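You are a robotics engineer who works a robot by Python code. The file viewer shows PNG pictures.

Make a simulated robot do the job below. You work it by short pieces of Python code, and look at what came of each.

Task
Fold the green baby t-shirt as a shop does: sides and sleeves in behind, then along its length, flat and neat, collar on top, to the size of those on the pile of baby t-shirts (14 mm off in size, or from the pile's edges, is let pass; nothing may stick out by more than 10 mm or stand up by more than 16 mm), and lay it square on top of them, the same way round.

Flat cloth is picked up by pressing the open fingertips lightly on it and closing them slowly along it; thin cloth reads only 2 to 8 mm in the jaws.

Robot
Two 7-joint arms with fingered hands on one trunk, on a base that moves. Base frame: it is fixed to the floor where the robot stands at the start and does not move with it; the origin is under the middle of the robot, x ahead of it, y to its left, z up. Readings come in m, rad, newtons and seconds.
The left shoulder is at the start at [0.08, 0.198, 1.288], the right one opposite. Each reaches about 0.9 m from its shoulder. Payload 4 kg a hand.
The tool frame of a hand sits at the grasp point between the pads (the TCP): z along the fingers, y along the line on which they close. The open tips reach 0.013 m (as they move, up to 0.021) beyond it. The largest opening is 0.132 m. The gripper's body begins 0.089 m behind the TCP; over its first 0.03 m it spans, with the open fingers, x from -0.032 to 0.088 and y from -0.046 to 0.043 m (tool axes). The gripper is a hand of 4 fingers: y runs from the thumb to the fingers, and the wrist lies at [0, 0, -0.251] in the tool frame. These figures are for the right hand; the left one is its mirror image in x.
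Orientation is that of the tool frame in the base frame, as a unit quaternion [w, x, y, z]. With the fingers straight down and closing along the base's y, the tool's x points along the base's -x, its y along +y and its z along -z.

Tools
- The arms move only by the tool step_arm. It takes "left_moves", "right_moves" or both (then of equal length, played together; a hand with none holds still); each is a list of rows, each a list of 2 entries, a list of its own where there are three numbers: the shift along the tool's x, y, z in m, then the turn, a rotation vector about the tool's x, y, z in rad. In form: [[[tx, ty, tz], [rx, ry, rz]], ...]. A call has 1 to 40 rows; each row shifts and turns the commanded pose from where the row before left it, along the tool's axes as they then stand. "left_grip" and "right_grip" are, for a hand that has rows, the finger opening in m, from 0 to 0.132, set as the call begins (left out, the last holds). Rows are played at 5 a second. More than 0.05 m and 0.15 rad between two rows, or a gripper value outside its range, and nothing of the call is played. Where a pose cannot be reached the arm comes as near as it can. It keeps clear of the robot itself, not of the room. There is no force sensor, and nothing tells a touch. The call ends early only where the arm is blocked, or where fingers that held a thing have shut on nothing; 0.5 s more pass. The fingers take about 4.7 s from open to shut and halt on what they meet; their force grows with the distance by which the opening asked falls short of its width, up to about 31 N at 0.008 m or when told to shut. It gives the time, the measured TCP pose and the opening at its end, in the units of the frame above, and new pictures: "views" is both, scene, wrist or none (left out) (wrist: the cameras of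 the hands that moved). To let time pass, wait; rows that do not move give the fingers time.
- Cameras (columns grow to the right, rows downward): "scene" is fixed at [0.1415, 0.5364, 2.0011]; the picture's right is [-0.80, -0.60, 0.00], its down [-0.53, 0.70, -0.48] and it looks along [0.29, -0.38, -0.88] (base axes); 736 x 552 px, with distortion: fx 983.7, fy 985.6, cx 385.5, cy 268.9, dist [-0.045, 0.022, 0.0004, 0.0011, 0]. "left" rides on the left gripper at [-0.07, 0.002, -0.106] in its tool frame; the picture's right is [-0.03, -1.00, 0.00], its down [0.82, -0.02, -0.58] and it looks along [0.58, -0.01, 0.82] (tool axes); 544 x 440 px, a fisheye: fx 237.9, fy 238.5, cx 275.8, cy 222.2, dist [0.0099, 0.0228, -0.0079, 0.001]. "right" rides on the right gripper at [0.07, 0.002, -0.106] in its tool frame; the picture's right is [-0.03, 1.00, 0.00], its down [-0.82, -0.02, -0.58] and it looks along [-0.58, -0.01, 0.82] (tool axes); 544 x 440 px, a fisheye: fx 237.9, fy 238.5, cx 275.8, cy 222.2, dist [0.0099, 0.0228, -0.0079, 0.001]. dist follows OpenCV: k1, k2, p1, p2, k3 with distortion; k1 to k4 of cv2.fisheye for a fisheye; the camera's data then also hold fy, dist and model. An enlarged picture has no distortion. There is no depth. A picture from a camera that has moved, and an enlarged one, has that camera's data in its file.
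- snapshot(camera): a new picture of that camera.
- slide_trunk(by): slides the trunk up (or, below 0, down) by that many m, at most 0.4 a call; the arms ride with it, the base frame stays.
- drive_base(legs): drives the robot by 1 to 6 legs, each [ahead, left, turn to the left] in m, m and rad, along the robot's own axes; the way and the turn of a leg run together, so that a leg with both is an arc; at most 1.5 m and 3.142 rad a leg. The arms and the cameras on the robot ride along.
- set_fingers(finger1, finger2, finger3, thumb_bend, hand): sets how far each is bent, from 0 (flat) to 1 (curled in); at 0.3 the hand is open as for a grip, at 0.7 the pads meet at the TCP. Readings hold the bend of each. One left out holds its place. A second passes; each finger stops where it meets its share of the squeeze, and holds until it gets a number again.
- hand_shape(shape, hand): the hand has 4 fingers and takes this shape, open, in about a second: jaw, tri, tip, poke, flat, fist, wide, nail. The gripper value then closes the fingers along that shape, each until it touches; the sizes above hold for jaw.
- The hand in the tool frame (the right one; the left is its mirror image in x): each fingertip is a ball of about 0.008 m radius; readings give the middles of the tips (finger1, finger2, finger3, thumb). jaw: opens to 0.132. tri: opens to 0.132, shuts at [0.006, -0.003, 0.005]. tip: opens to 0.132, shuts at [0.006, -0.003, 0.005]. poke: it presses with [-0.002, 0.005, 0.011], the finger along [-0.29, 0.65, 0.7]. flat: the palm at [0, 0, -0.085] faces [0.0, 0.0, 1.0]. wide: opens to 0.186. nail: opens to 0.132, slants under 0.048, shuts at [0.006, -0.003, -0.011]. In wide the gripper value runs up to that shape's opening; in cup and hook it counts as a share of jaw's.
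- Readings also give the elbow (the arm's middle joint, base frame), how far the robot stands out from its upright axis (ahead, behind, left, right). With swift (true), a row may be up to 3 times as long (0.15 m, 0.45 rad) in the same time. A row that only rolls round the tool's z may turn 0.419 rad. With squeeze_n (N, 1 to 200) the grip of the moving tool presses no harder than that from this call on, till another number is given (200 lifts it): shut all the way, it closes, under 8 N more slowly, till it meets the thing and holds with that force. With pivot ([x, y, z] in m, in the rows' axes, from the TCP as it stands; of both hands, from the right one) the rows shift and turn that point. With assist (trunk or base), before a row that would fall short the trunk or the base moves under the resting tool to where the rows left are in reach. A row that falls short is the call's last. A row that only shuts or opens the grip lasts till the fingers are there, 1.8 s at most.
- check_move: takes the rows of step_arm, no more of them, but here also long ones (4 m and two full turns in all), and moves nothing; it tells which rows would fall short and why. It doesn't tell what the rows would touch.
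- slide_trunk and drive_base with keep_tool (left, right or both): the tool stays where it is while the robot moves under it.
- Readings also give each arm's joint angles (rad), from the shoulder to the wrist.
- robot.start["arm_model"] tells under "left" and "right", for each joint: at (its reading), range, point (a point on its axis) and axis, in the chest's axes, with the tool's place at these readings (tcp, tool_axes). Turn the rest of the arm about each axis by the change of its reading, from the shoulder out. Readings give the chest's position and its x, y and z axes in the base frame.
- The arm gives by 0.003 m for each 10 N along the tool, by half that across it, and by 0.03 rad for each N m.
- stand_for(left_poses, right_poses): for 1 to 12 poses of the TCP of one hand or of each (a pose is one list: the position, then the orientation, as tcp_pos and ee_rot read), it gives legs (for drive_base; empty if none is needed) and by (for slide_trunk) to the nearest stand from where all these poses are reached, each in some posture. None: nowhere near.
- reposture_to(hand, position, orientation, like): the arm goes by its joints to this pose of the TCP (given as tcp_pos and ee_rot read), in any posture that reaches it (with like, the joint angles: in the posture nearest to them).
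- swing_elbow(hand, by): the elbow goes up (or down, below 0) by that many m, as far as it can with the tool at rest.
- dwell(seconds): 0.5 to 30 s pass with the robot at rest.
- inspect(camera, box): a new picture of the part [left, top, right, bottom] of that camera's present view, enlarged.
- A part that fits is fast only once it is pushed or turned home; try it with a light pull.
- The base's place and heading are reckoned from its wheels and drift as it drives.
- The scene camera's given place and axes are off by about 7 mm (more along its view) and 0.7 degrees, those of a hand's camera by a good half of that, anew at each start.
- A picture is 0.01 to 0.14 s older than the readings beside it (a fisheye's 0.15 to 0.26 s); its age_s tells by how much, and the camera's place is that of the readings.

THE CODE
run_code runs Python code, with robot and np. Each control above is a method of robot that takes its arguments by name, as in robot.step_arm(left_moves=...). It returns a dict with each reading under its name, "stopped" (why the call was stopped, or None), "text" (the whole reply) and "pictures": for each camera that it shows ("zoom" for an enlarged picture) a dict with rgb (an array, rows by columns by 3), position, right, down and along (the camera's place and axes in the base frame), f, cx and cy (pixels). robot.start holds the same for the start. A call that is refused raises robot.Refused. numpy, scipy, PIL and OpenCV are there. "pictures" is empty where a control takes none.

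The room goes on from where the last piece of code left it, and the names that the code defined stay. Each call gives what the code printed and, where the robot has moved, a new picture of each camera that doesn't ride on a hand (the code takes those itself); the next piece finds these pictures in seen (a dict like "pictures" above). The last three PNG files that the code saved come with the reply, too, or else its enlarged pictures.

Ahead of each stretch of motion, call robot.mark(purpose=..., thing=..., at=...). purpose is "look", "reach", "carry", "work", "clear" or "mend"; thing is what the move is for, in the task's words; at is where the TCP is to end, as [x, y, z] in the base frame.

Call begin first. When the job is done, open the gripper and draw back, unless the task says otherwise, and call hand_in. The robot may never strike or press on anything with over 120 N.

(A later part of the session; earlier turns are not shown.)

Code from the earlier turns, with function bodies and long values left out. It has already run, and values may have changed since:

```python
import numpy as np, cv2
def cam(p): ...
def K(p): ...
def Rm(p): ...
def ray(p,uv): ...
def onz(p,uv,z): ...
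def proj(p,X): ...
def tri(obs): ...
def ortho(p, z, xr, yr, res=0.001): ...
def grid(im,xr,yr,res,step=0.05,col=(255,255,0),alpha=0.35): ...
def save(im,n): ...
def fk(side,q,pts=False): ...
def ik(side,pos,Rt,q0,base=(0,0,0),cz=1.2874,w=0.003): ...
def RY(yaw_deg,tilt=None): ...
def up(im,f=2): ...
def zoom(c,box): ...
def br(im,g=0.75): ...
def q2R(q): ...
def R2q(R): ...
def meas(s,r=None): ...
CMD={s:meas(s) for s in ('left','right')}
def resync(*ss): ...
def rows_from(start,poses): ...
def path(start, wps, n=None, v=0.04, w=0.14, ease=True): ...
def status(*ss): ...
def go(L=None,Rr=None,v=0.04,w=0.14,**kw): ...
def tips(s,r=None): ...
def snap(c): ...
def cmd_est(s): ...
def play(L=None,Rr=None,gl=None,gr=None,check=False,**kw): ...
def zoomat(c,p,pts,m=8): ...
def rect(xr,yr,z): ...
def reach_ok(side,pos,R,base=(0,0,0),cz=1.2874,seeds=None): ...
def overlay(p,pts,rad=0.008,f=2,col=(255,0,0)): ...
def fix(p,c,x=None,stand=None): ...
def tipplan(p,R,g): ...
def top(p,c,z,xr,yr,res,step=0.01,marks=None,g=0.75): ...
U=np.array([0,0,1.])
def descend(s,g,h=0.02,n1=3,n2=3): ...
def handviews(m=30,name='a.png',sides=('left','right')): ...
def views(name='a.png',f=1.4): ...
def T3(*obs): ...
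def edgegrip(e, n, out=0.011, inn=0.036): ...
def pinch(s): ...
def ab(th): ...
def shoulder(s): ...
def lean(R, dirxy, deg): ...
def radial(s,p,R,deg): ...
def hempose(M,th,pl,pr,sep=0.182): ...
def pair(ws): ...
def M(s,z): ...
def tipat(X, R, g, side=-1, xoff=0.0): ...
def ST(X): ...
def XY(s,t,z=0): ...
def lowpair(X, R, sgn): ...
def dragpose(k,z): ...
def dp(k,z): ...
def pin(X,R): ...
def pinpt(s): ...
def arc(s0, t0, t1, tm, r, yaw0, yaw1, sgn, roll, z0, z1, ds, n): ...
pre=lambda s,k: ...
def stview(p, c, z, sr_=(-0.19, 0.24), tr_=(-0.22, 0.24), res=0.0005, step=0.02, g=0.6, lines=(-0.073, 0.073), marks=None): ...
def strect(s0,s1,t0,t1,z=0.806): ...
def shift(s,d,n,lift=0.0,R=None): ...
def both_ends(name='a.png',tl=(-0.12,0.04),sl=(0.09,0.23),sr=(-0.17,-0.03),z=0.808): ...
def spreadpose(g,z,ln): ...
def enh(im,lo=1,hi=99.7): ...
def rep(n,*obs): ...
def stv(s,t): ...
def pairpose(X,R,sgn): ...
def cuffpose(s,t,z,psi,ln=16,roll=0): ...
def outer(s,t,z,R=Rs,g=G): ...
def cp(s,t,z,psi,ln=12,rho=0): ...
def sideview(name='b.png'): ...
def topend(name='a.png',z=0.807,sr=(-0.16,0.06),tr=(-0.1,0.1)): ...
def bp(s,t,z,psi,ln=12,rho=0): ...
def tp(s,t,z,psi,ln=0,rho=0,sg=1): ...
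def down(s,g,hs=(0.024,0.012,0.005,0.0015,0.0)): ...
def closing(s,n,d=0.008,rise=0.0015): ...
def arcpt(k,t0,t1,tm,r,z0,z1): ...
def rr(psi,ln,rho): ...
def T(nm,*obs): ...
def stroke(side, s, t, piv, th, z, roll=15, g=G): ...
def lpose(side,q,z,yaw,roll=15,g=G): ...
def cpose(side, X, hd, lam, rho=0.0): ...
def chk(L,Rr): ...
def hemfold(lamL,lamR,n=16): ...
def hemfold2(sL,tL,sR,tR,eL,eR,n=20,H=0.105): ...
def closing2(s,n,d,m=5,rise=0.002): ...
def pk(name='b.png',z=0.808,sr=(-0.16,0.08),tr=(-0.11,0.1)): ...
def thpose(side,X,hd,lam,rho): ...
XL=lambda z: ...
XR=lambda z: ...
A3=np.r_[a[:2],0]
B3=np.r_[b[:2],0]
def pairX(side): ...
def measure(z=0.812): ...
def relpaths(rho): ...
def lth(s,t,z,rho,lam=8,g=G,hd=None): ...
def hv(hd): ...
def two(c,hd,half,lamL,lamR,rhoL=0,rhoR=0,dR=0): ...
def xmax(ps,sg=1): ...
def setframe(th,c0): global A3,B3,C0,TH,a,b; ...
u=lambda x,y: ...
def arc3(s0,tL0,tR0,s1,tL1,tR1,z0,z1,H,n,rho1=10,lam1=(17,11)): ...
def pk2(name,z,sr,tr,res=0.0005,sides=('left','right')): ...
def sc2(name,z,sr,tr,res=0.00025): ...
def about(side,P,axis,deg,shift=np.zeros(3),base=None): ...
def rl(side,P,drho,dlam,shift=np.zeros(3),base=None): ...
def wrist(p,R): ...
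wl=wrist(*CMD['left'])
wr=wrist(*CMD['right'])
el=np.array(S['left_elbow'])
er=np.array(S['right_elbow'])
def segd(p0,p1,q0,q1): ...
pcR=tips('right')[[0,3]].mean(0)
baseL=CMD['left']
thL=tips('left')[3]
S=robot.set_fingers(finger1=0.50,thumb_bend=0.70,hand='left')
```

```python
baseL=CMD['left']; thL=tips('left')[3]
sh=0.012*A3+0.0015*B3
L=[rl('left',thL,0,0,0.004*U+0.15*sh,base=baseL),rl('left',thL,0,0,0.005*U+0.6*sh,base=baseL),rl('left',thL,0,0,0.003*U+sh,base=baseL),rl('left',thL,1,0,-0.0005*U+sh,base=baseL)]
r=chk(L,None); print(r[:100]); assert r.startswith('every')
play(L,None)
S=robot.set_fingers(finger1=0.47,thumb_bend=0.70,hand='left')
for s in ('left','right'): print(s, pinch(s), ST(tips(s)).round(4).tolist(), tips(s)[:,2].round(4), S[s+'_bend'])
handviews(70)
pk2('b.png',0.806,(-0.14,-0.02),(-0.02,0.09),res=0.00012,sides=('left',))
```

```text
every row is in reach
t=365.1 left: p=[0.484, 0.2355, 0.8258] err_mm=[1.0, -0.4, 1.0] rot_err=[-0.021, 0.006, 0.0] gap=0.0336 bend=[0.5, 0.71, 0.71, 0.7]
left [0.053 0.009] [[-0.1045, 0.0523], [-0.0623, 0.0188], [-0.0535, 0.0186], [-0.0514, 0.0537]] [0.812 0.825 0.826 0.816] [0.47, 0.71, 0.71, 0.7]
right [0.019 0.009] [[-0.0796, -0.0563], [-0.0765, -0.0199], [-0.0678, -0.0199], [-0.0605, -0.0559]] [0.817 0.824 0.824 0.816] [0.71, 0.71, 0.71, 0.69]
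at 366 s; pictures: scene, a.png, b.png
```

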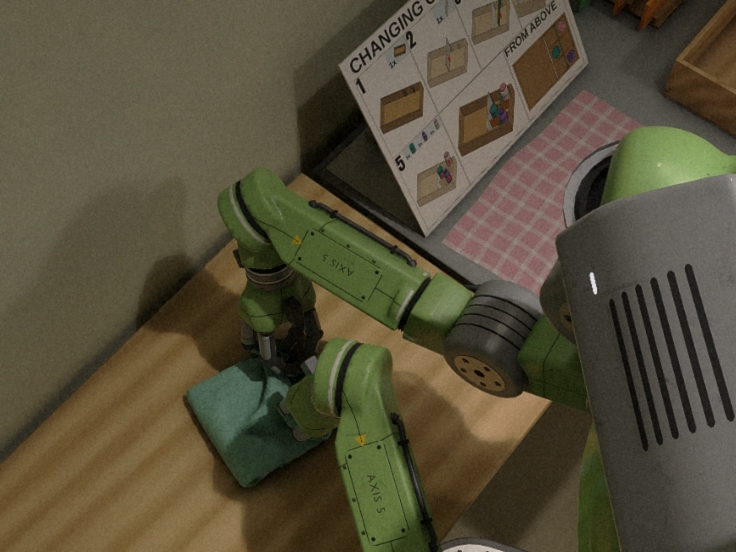

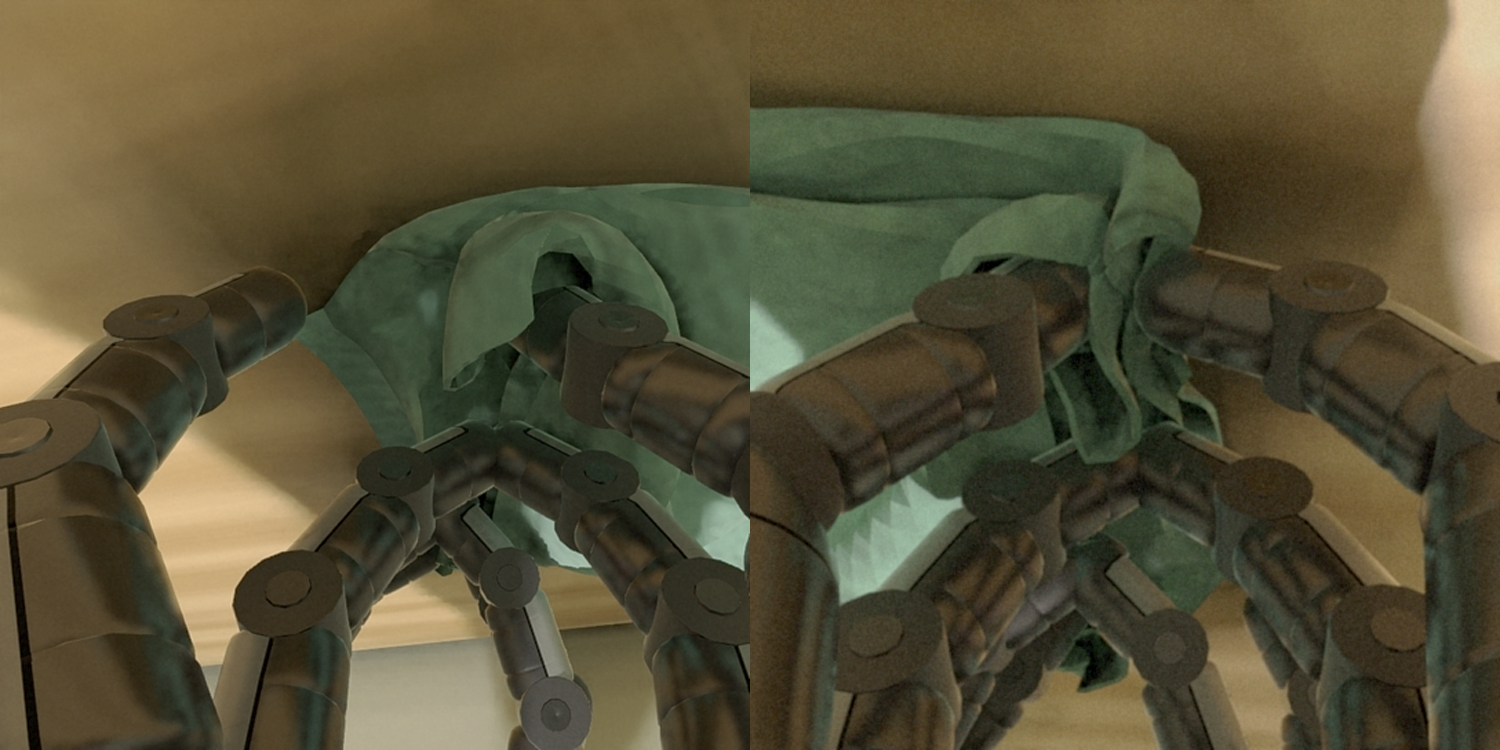

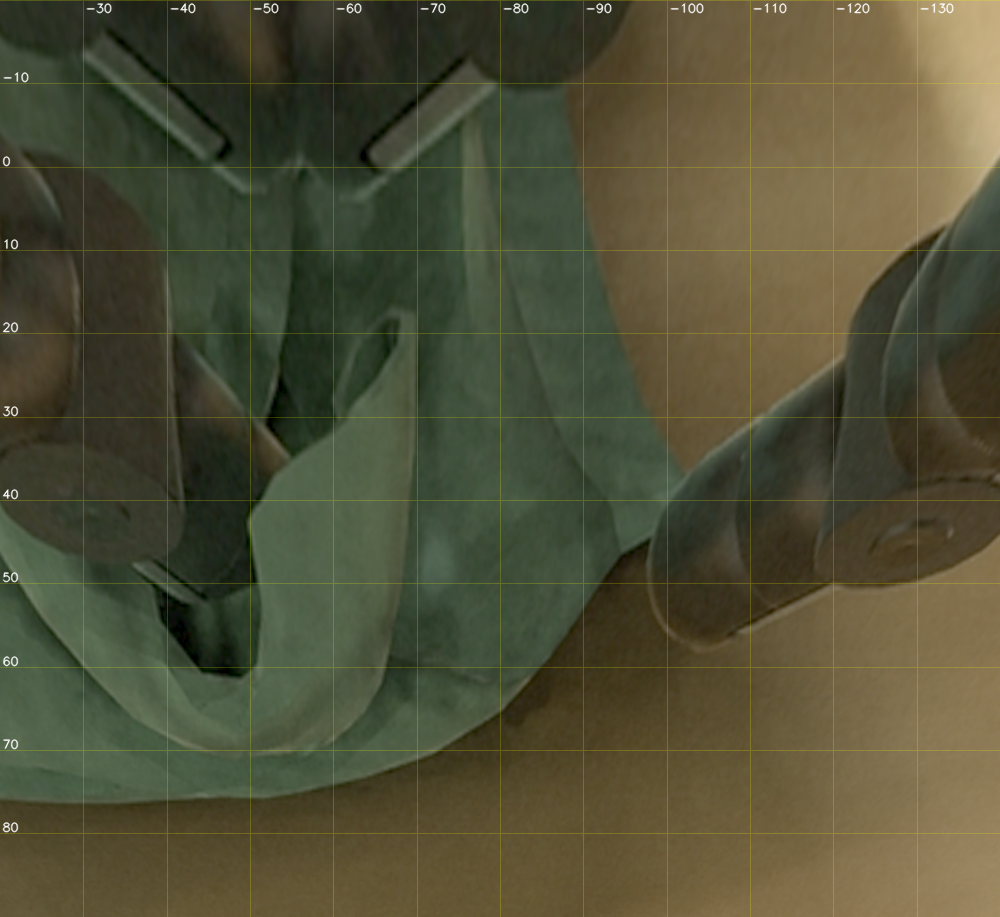

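```python
baseL=CMD['left']; thL=tips('left')[3]
for d in (4,8,11,13): print(d,chk([rl('left',thL,d*k,0,base=baseL) for k in (0.5,1)],None)[:100])
play([rl('left',thL,2.5,0,base=baseL),rl('left',thL,4.5,0,base=baseL)],None)
S=robot.set_fingers(finger1=0.56,thumb_bend=0.70,hand='left')
print(ST(tips('left')).round(4).tolist(), tips('left')[:,2].round(4), S['left_bend'])
play([rl('left',thL,6.5,0,base=baseL),rl('left',thL,8.5,0,base=baseL)],None)
print(ST(tips('left')).round(4).tolist(), tips('left')[:,2].round(4), S['left_bend'])
S=robot.set_fingers(finger1=0.62,thumb_bend=0.70,hand='left')
print(ST(tips('left')).round(4).tolist(), tips('left')[:,2].round(4), S['left_bend'])
handviews(60)
```

```text
4 every row is in reach
8 every row is in reach
11 left hand would fall short: row 2 (row 2: the arm would meet the other arm; short by 0.001 m and 0.0
13 left hand would fall short: row 2 (row 2: the arm would meet the other arm; short by 0.001 m and 0.0
t=366.6 left: p=[0.4843, 0.2344, 0.8271] err_mm=[1.5, -0.8, 2.9] rot_err=[-0.02, 0.004, -0.003] gap=0.0382 bend=[0.47, 0.71, 0.71, 0.7]
[[-0.0824, 0.052], [-0.0626, 0.0182], [-0.0539, 0.018], [-0.0509, 0.0531]] [0.811 0.825 0.826 0.816] [0.6, 0.71, 0.71, 0.7]
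t=368.3 left: p=[0.4842, 0.2341, 0.825] err_mm=[1.6, -0.6, 1.4] rot_err=[-0.026, 0.006, -0.001] gap=0.0162 bend=[0.61, 0.71, 0.71, 0.7]
[[-0.0818, 0.0523], [-0.0636, 0.0181], [-0.0549, 0.0179], [-0.0514, 0.053]] [0.811 0.824 0.826 0.816] [0.61, 0.71, 0.71, 0.7]
[[-0.0785, 0.052], [-0.0633, 0.0182], [-0.0546, 0.018], [-0.0511, 0.0531]] [0.81  0.824 0.826 0.816] [0.62, 0.71, 0.71, 0.7]
at 370 s; pictures: scene, a.png
```

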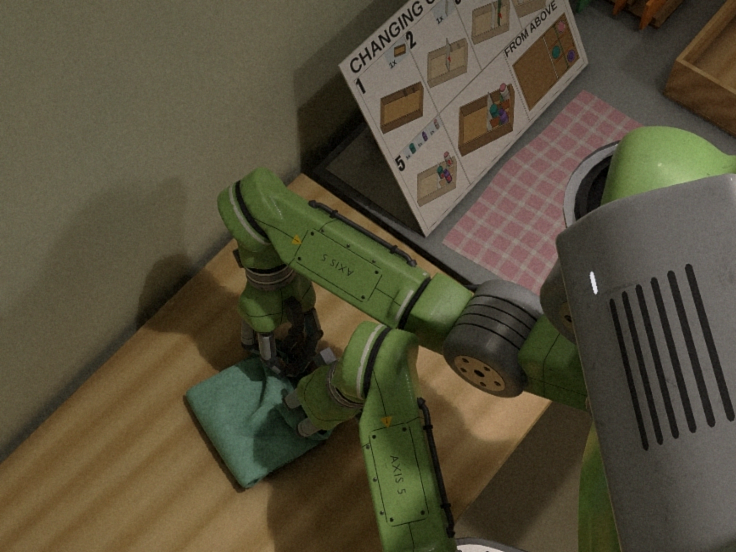

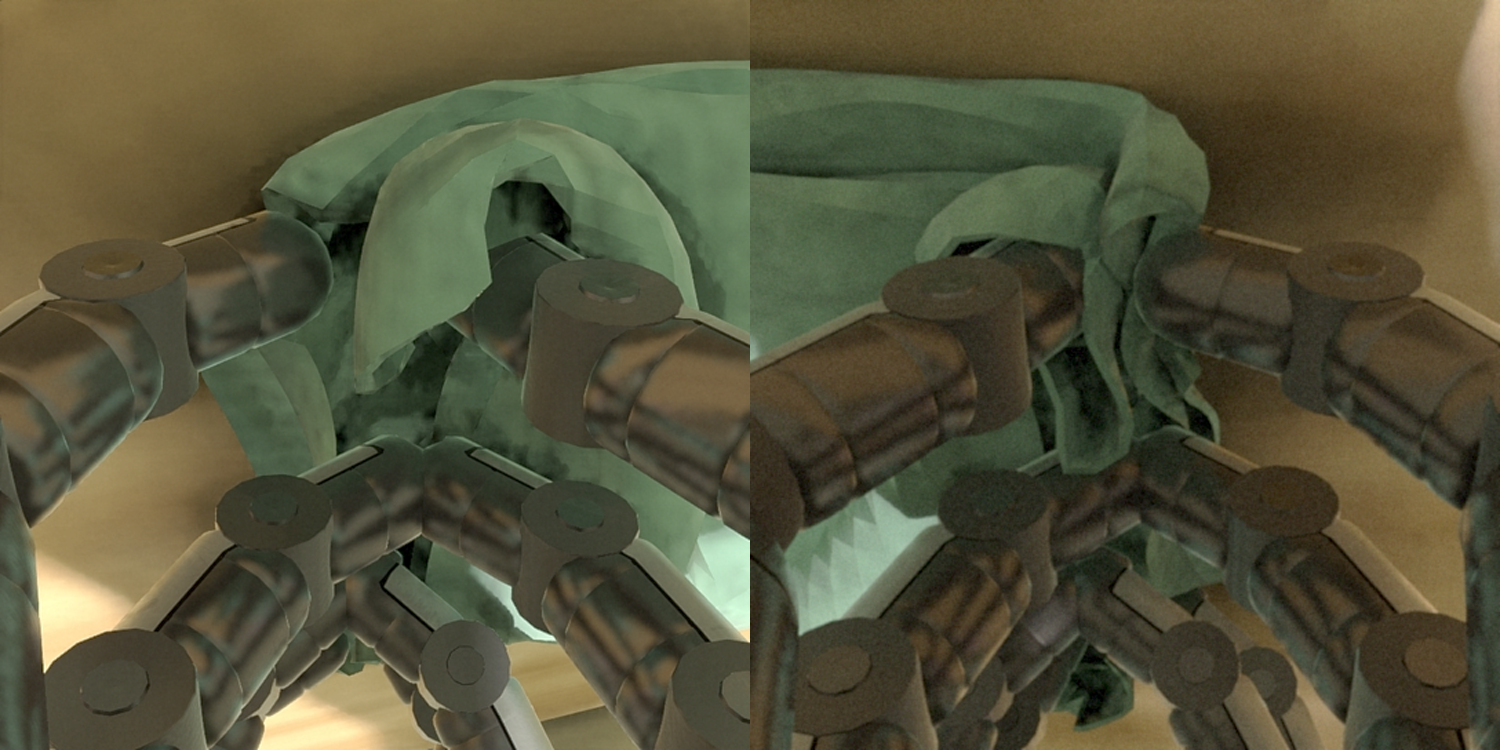

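```python
p=snap('left'); tp=tips('left'); q=zoomat('left',fix(p,'left'),[tp[0]+0.012*B3,tp[3]+0.012*B3,tp[0]-0.015*B3,tp[3]-0.015*B3],14)
im=q['rgb'] if 'rgb' in q else q['pictures']['zoom']['rgb']
save(cv2.resize(br(im,0.5),None,fx=1.6,fy=1.6,interpolation=cv2.INTER_CUBIC),'a.png')
```

```text
at 370 s; pictures: a.png
```

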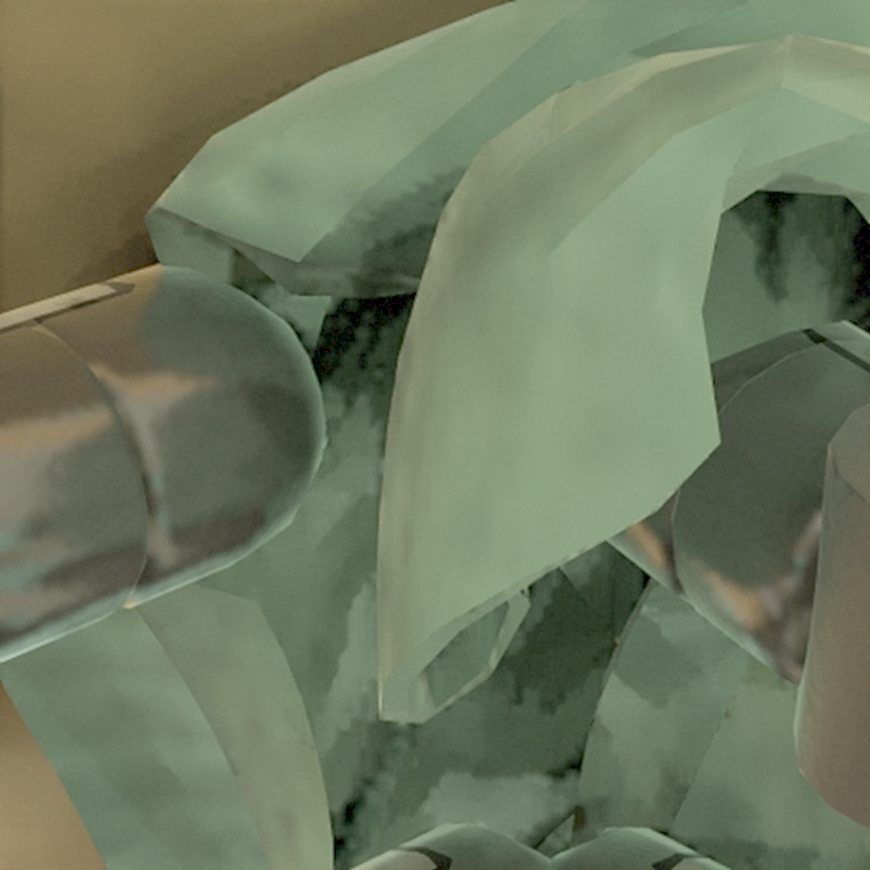

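```python
L=[rl('left',thL,9.3,0,-0.001*U,base=baseL),rl('left',thL,10,0,-0.002*U,base=baseL)]
r=chk(L,None); print(r[:100])
if not r.startswith('every'): L=[rl('left',thL,8.5,0,-0.002*U,base=baseL)]
play(L,None)
print(ST(tips('left')).round(4).tolist(), tips('left')[:,2].round(4), S['left_bend'])
S=robot.set_fingers(finger1=0.74,thumb_bend=0.72,hand='left')
print(pinch('left'),ST(tips('left')).round(4).tolist(), tips('left')[:,2].round(4), S['left_bend'])
def closeup(side,name,m=14,w=0.015):
    p=snap(side); tp=tips(side); o=(tp[0]-tp[1]); o/=np.linalg.norm(o)
    q=zoomat(side,fix(p,side),[tp[0]+w*o,tp[3]+w*o,tp[0]-w*o,tp[3]-w*o],m)
    im=q['rgb'] if 'rgb' in q else q['pictures']['zoom']['rgb']
    save(cv2.resize(br(im,0.55),None,fx=1.5,fy=1.5,interpolation=cv2.INTER_CUBIC),name)
closeup('left','b.png',22)
handviews(70)
```

```text
every row is in reach
t=370.2 left: p=[0.484, 0.2343, 0.8251] err_mm=[1.5, -0.2, 3.7] rot_err=[-0.053, 0.013, -0.001] gap=0.0139 bend=[0.62, 0.71, 0.71, 0.7]
[[-0.0786, 0.0529], [-0.0634, 0.0184], [-0.0548, 0.0181], [-0.0513, 0.0532]] [0.811 0.824 0.826 0.816] [0.62, 0.71, 0.71, 0.7]
[0.017 0.009] [[-0.0674, 0.0528], [-0.0635, 0.0182], [-0.0549, 0.018], [-0.0501, 0.0526]] [0.814 0.825 0.826 0.816] [0.7, 0.71, 0.71, 0.69]
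at 371 s; pictures: scene, b.png, a.png
```

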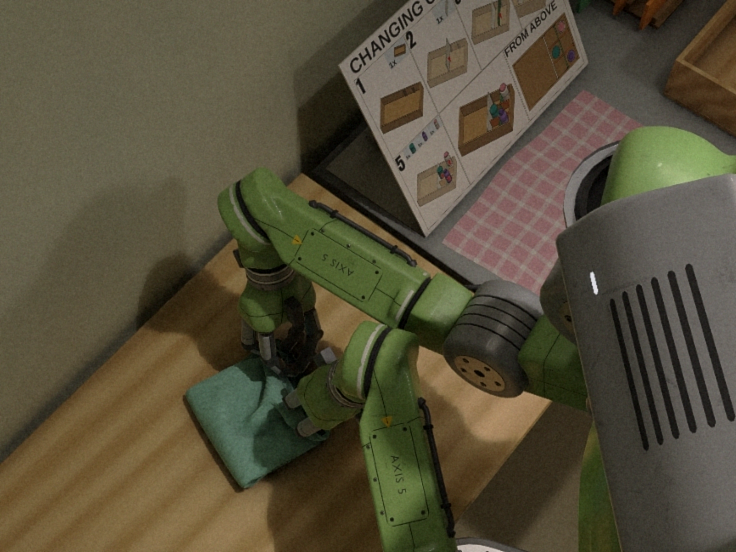

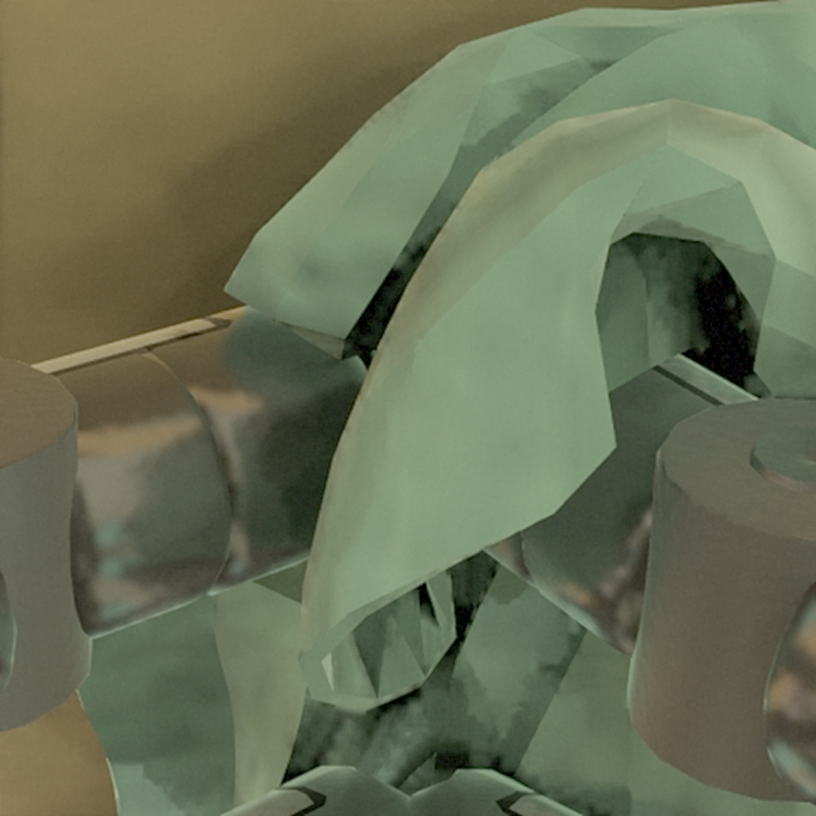

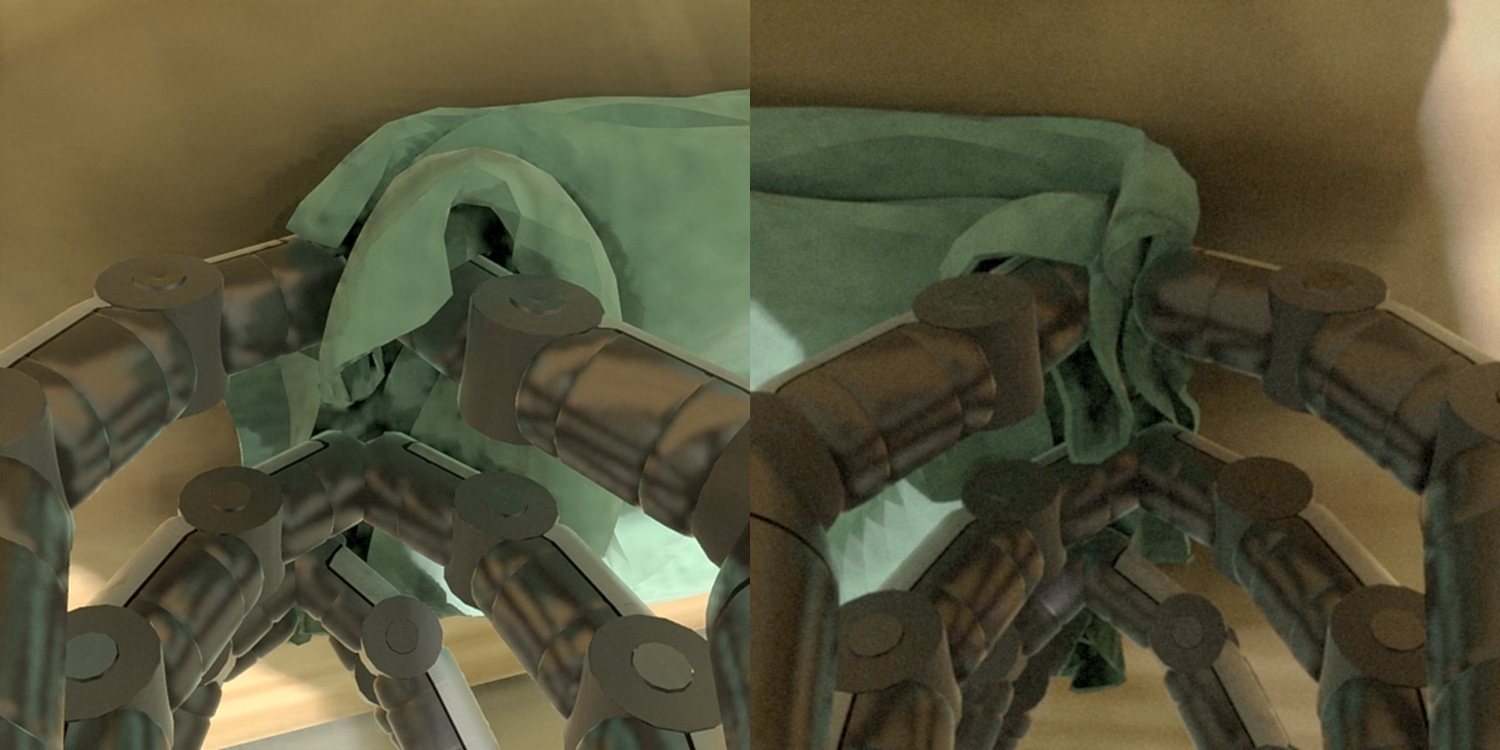

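```python
pcL=tips('left')[[0,3]].mean(0); pcR=tips('right')[[0,3]].mean(0)
print(ST(pcL),ST(pcR),pcL[2],pcR[2])
for s in ('left','right'):
    R=meas(s)[1] if isinstance(meas(s),tuple) else None
    print(s,'rho',np.degrees(np.arctan2(R[:,2]@A3,-R[2,2])),'lam',np.degrees(np.arcsin(R[:,2]@B3)))
robot.mark(purpose='carry',thing='folded green baby t-shirt',at=[0.66,0.71,0.88])
def ptpose(side,P,hd,lam,rho):
    return cpose(side,P,hd,lam,rho)
cL=pairX('left'); cR=pairX('right'); print(ST(cL),cL[2],ST(cR),cR[2])
L=[rl('left',cL,-d,0,h*U+e*A3) for d,h,e in ((2,0.005,0.0),(4,0.013,0.001),(5.5,0.021,0.003),(6,0.025,0.004))]
Rr=[rl('right',cR,0,0,h*U+e*A3) for h,e in ((0.003,0),(0.010,0.001),(0.018,0.003),(0.022,0.004))]
r=chk(L,Rr); print(r[:100]); assert r.startswith('every')
play(L,Rr)
print(pinch('left'),pinch('right'))
closeup('left','b.png',40)
views('a.png')
```

```text
[-0.059  0.053] [-0.07  -0.056] 0.8147012339669348 0.8167864060785884
left rho 10.965429456366772 lam -20.09417805592759
right rho 7.57597520567228 lam 15.84031398480889
[-0.058  0.053] 0.8108676439904919 [-0.07  -0.055] 0.813853253073471
every row is in reach
t=372.4 left: p=[0.4859, 0.2411, 0.8498] err_mm=[1.9, 1.7, 3.2] rot_err=[-0.053, 0.012, -0.002] gap=0.0013 bend=[0.71, 0.71, 0.71, 0.69]
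t=372.4 right: p=[0.555, 0.2052, 0.8456] err_mm=[0.0, -1.5, 0.1] rot_err=[-0.001, -0.003, 0.005] gap=0.0027 bend=[0.72, 0.71, 0.71, 0.69]
[0.017 0.009] [0.016 0.009]
at 372 s; pictures: scene, b.png, a.png
```

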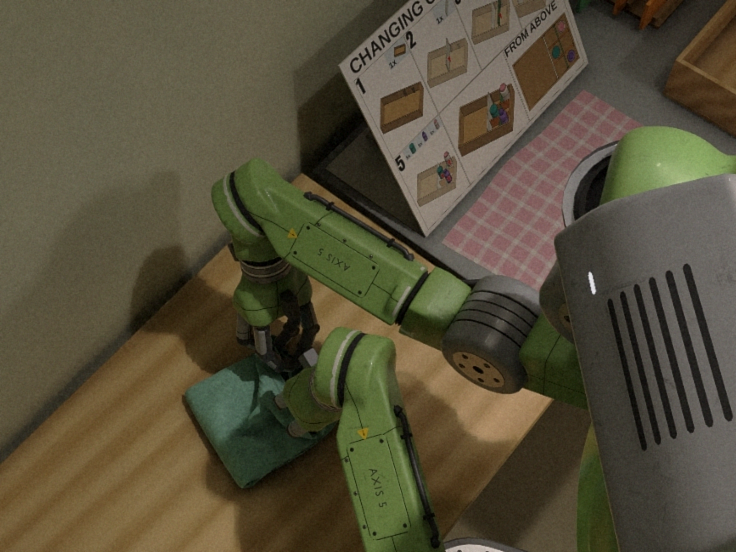

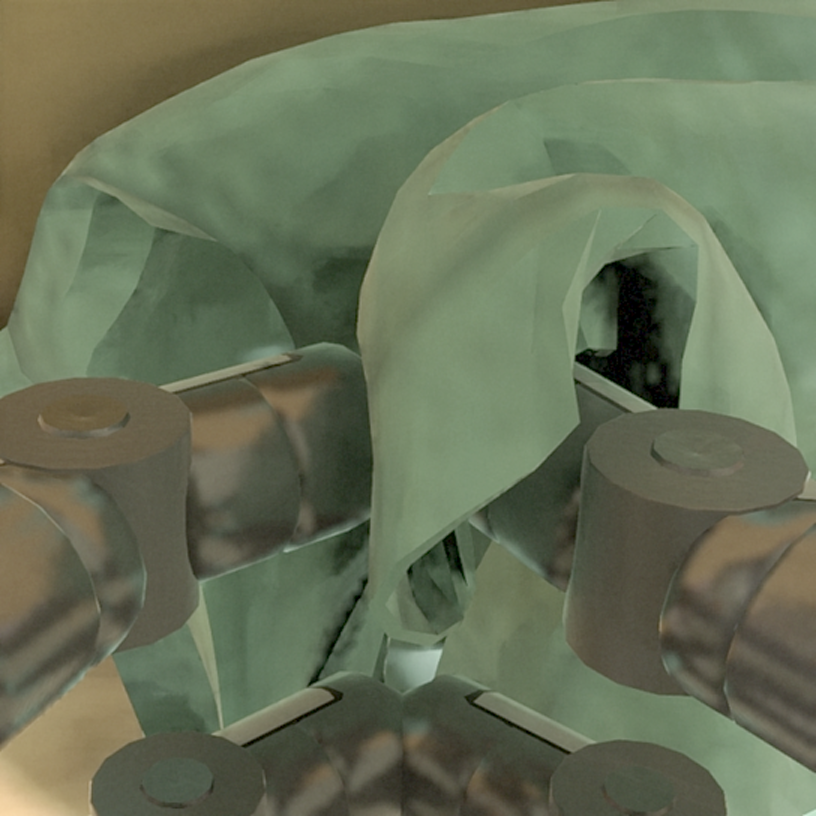

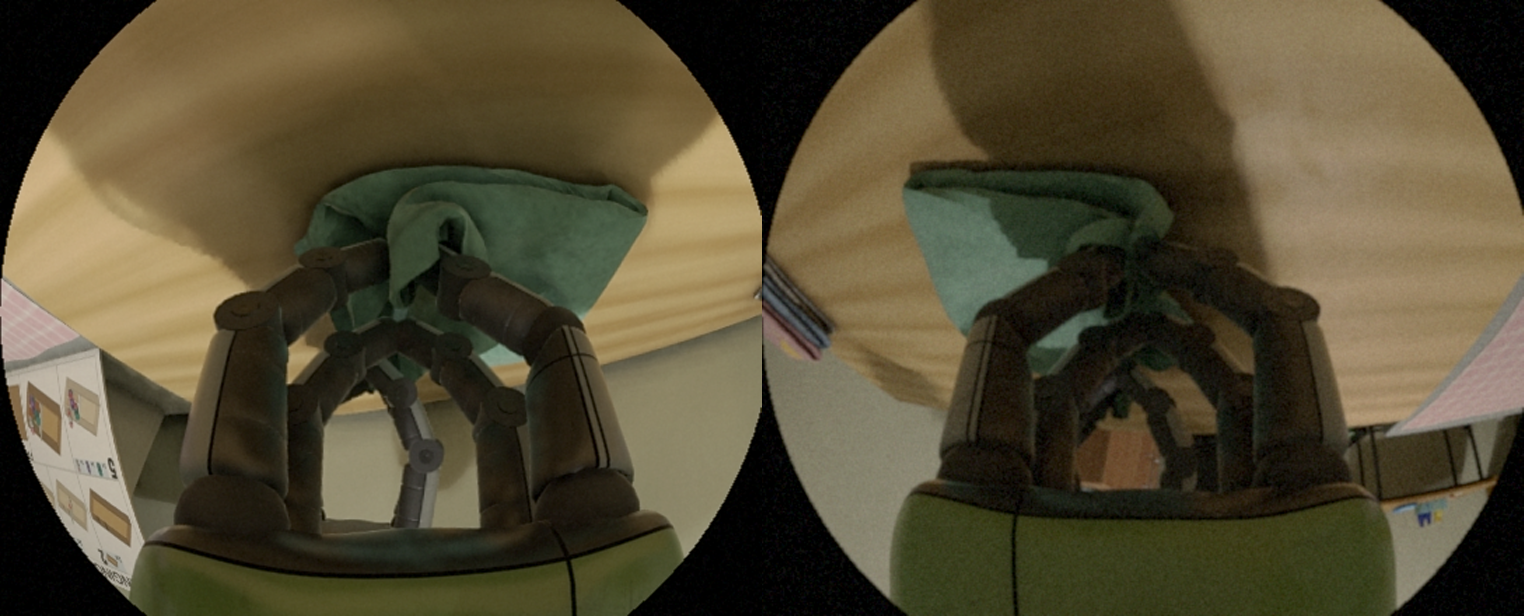

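```python
resync(); status()
for s in ('left','right'): print(s, pinch(s), ST(tips(s)).round(4).tolist(), tips(s)[:,2].round(4), S[s+'_bend'])
pk2('b.png',0.805,(-0.14,0.0),(-0.09,0.09),res=0.00018)
closeup('right','a.png',45)
```

```text
t=372.4 left: p=[0.4859, 0.2411, 0.8498] err_mm=[0.0, 0.0, 0.0] rot_err=[0.0, 0.0, 0.0] gap=0.0013 bend=[0.71, 0.71, 0.71, 0.69]
t=372.4 right: p=[0.555, 0.2052, 0.8456] err_mm=[0.0, 0.0, 0.0] rot_err=[0.0, 0.0, 0.0] gap=0.0027 bend=[0.72, 0.71, 0.71, 0.69]
left [0.017 0.009] [[-0.0609, 0.0533], [-0.0565, 0.0184], [-0.0477, 0.0182], [-0.044, 0.0527]] [0.84  0.849 0.85  0.839] [0.71, 0.71, 0.71, 0.69]
right [0.016 0.009] [[-0.0737, -0.0564], [-0.0729, -0.0201], [-0.0642, -0.0202], [-0.0568, -0.0564]] [0.839 0.845 0.845 0.837] [0.72, 0.71, 0.71, 0.69]
at 372 s; pictures: b.png, a.png
```

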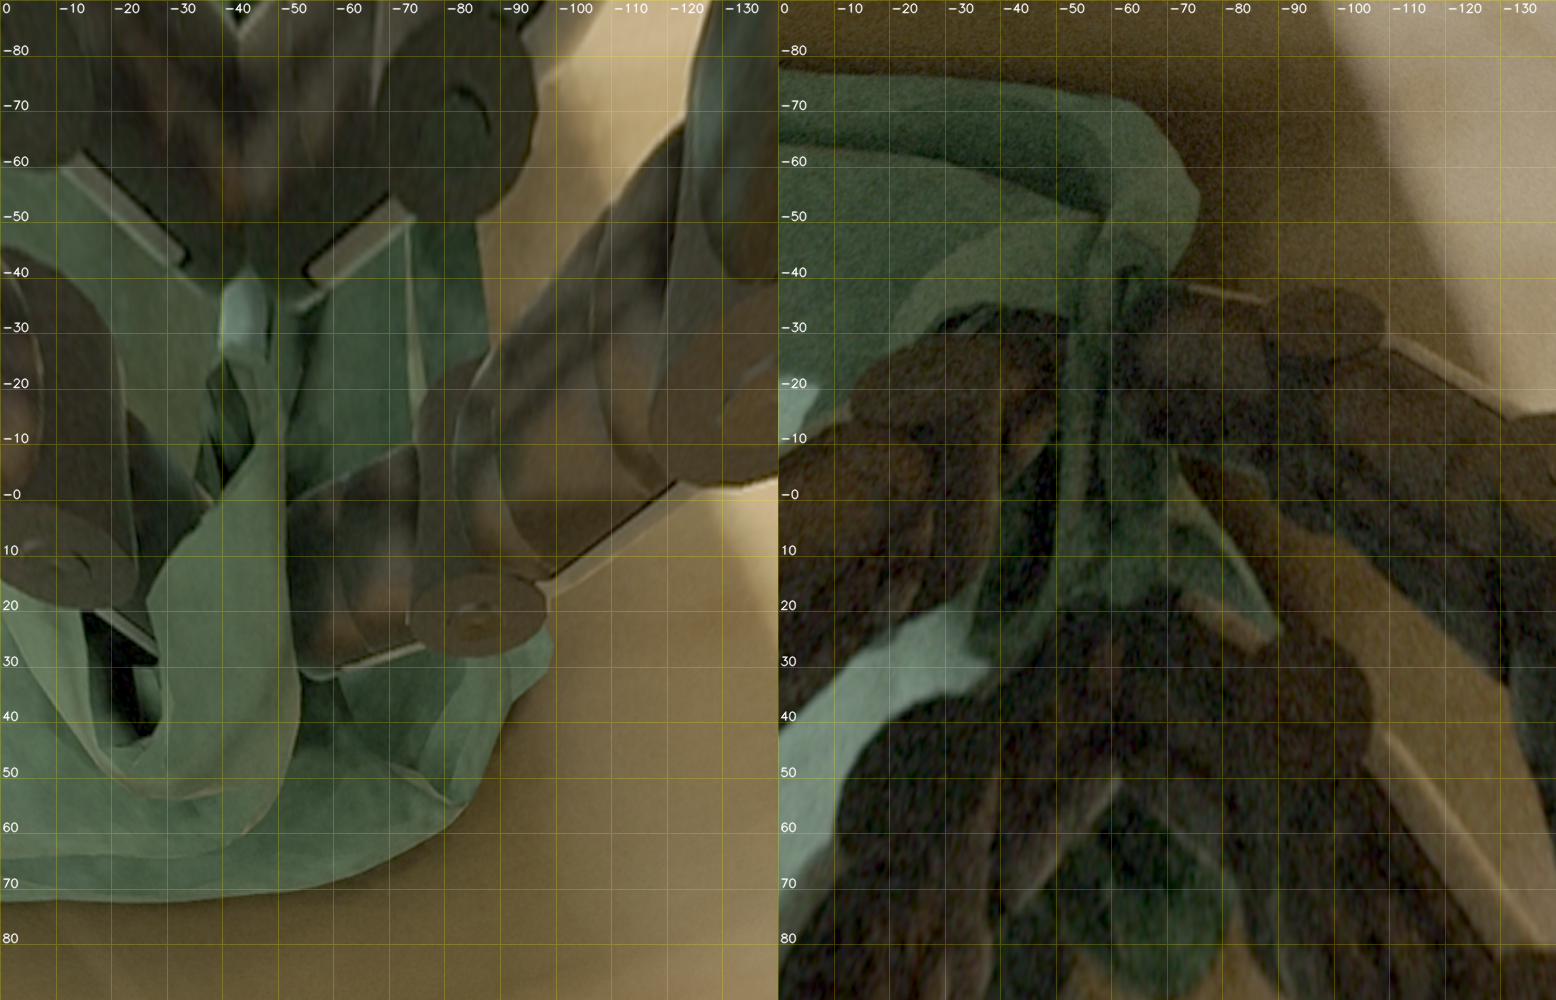

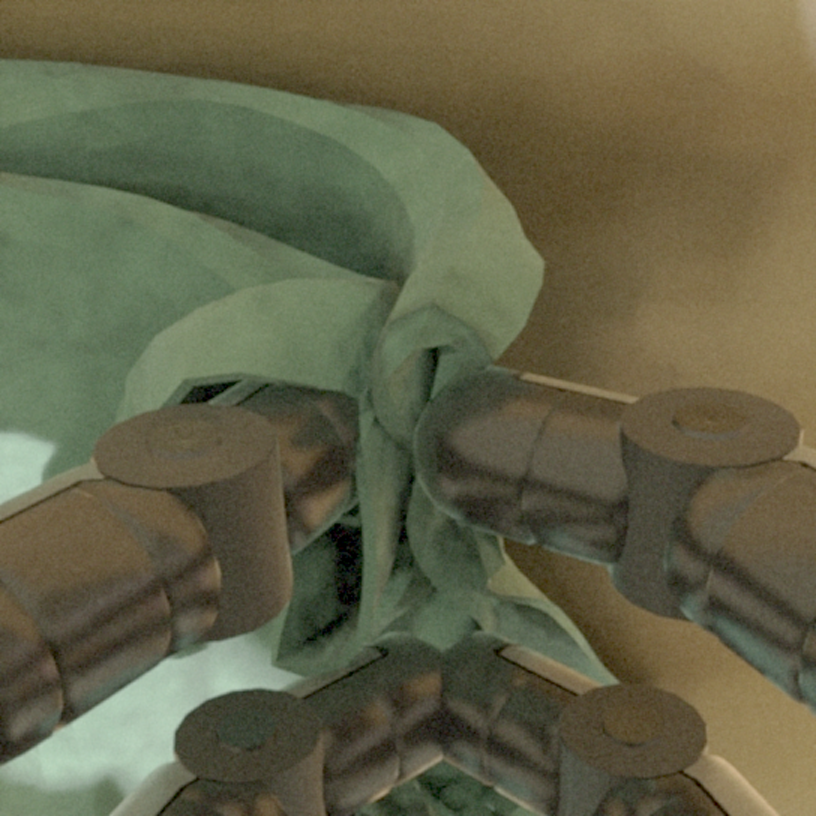

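```python
robot.mark(purpose='mend',thing='near shoulder of the green baby t-shirt',at=(CMD['left'][0]-0.025*U).tolist())
baseL=CMD['left']; thL=tips('left')[3]; R=baseL[1]
rho=np.degrees(np.arctan2(R[:,2]@A3,-R[2,2])); print(rho)
d=XY(-0.038,0.0485,0.8125)-thL; dh=d*np.array([1,1,0]); dz=d[2]*U
L=[rl('left',thL,(2-rho)*k,0,dh*k+dz*j,base=baseL) for k,j in ((0.5,0.15),(0.9,0.45),(1,0.75),(1,0.92),(1,1))]
pR,RR=CMD['right']; Rr=[(pR-0.016*j*U,RR) for j in (0.2,0.55,0.85,1,1)]
r=chk(L,Rr); print(r[:100]); assert r.startswith('every')
play(L,Rr)
print(pinch('left'),ST(tips('left')).round(4).tolist(), tips('left')[:,2].round(4), S['left_bend'])
S=robot.set_fingers(finger1=0.43,thumb_bend=0.70,hand='left')
print(pinch('left'),ST(tips('left')).round(4).tolist(), tips('left')[:,2].round(4), S['left_bend'])
pk2('b.png',0.805,(-0.13,-0.0),(-0.02,0.09),res=0.00013,sides=('left',))
handviews(70)
```

```text
4.844055066368162
every row is in reach
t=373.9 left: p=[0.4918, 0.2455, 0.8264] err_mm=[0.0, -0.7, 3.1] rot_err=[0.003, 0.001, -0.0] gap=0.0011 bend=[0.71, 0.71, 0.71, 0.69]
t=373.9 right: p=[0.5548, 0.2057, 0.8301] err_mm=[-0.2, 0.5, 0.5] rot_err=[0.0, 0.0, 0.0] gap=0.0027 bend=[0.72, 0.71, 0.71, 0.69]
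[0.017 0.009] [[-0.0555, 0.0489], [-0.0506, 0.014], [-0.0418, 0.0137], [-0.0387, 0.0483]] [0.817 0.826 0.826 0.816] [0.71, 0.71, 0.71, 0.69]
[0.056 0.009] [[-0.0959, 0.0476], [-0.0506, 0.0139], [-0.0418, 0.0136], [-0.0401, 0.0468]] [0.813 0.826 0.826 0.815] [0.45, 0.71, 0.71, 0.71]
at 375 s; pictures: scene, b.png, a.png
```

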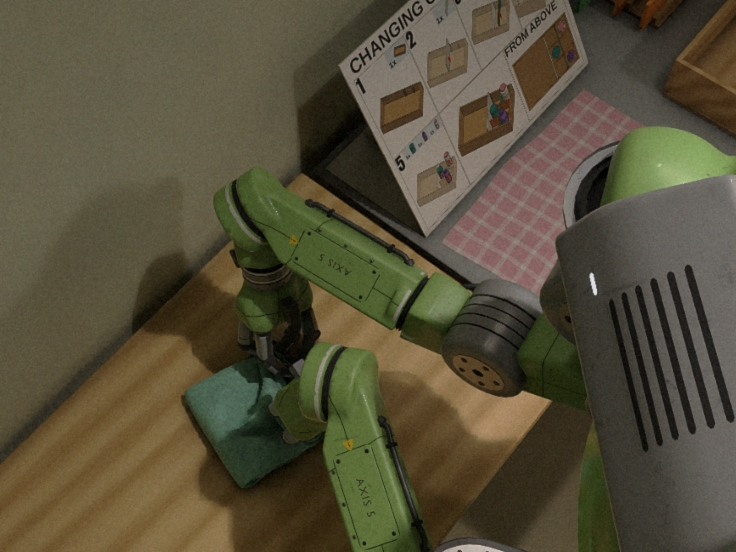

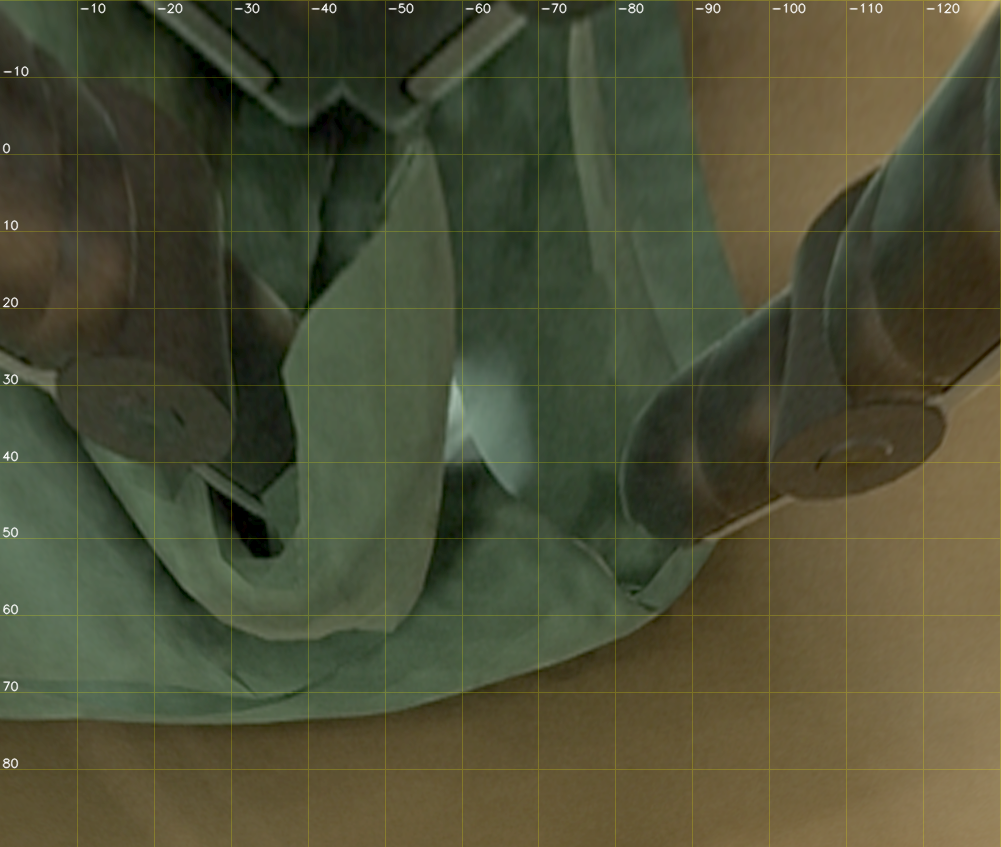

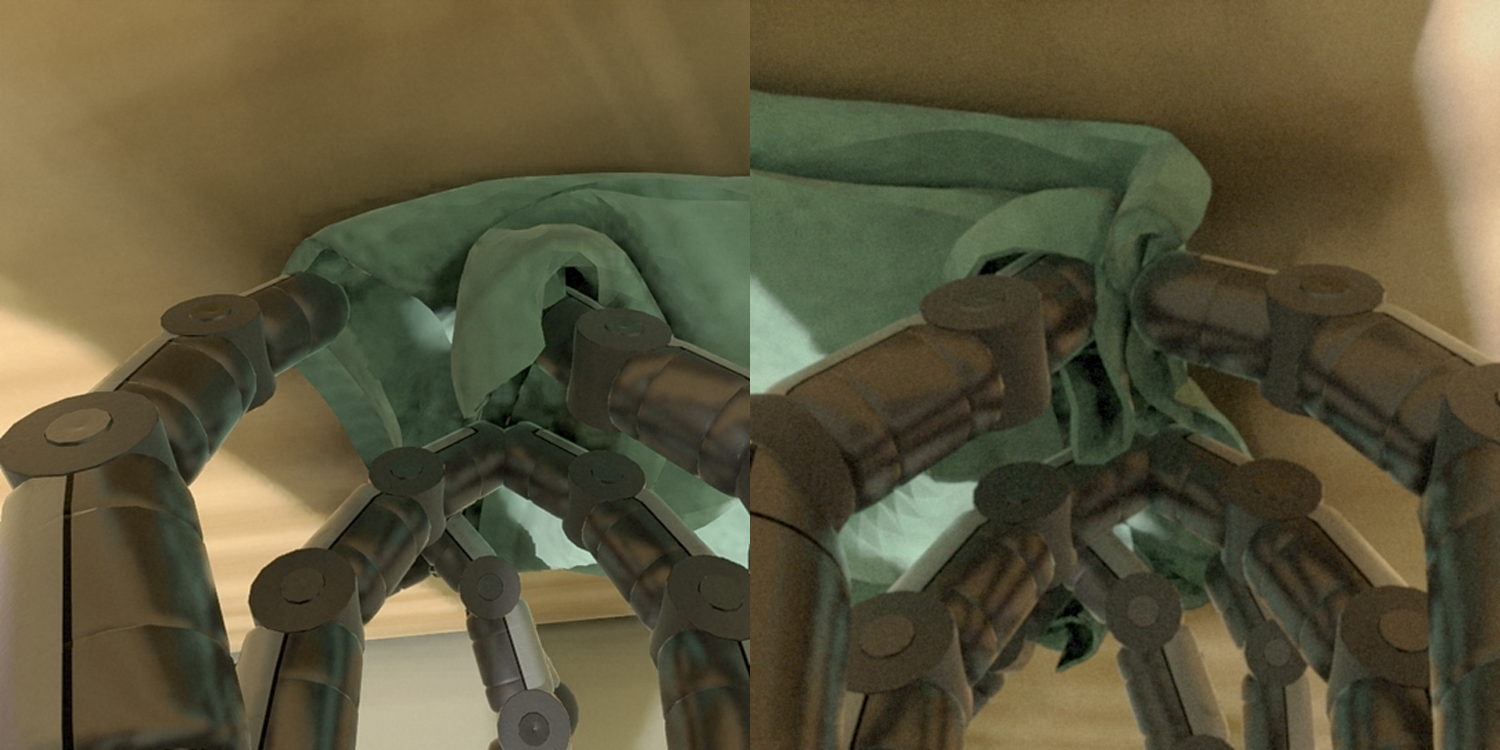

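```python
pk2('b.png',0.805,(-0.13,-0.0),(-0.02,0.09),res=0.00013,sides=('left',))
baseL=CMD['left']; thL=tips('left')[3]
for d in (3,6,9,11,13): print(d,chk([rl('left',thL,d*k,0,base=baseL) for k in (0.5,1)],None)[:100])
```

```text
3 every row is in reach
6 every row is in reach
9 every row is in reach
11 every row is in reach
13 every row is in reach
at 375 s; pictures: scene, b.png
```

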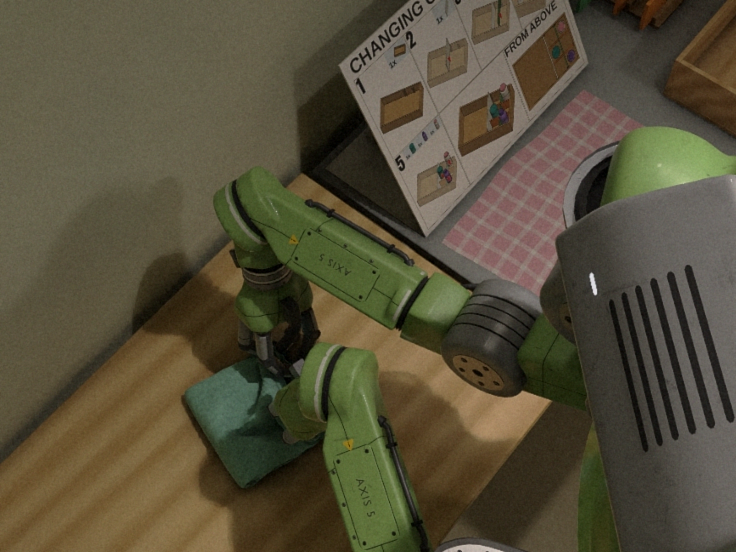

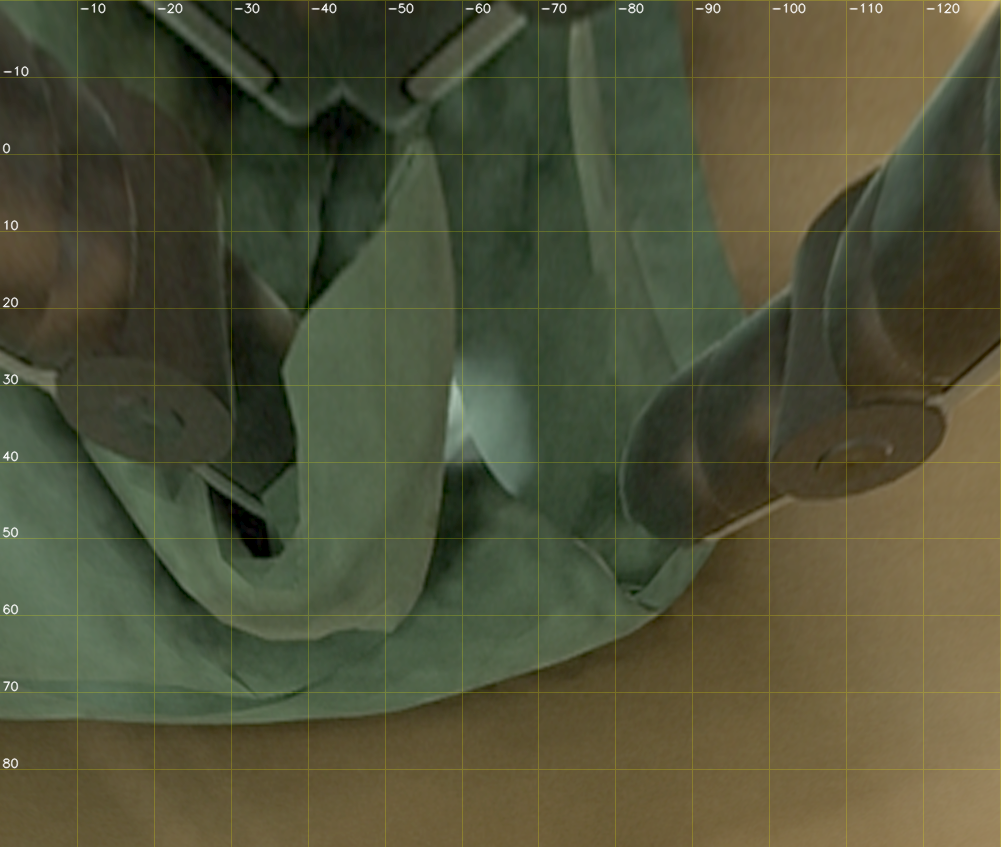

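```python
def rep(): print(pinch('left'),ST(tips('left')).round(4).tolist(), tips('left')[:,2].round(4), S['left_bend'])
play([rl('left',thL,1.5,0,base=baseL),rl('left',thL,3,0,base=baseL)],None); rep()
closeup('left','a.png',25)
S=robot.set_fingers(finger1=0.55,thumb_bend=0.70,hand='left'); rep()
play([rl('left',thL,5,0,base=baseL),rl('left',thL,7,0,base=baseL)],None); rep()
closeup('left','b.png',25)
```

```text
t=375.9 left: p=[0.4918, 0.2452, 0.8259] err_mm=[0.2, -0.6, 2.9] rot_err=[-0.005, -0.001, -0.0] gap=0.0439 bend=[0.43, 0.71, 0.71, 0.71]
[0.057 0.009] [[-0.0978, 0.0478], [-0.0509, 0.0139], [-0.0421, 0.0136], [-0.0408, 0.0475]] [0.811 0.826 0.826 0.815] [0.43, 0.71, 0.71, 0.71]
[0.039 0.009] [[-0.0789, 0.0479], [-0.0506, 0.0138], [-0.0418, 0.0135], [-0.0401, 0.0477]] [0.812 0.825 0.826 0.817] [0.55, 0.71, 0.71, 0.71]
t=377.8 left: p=[0.4916, 0.2434, 0.826] err_mm=[0.1, -1.9, 3.5] rot_err=[-0.007, 0.0, -0.001] gap=0.0241 bend=[0.56, 0.71, 0.71, 0.7]
[0.039 0.009] [[-0.0791, 0.0469], [-0.0527, 0.0136], [-0.044, 0.0133], [-0.0406, 0.0481]] [0.81  0.825 0.827 0.815] [0.56, 0.71, 0.71, 0.7]
at 378 s; pictures: scene, a.png, b.png
```

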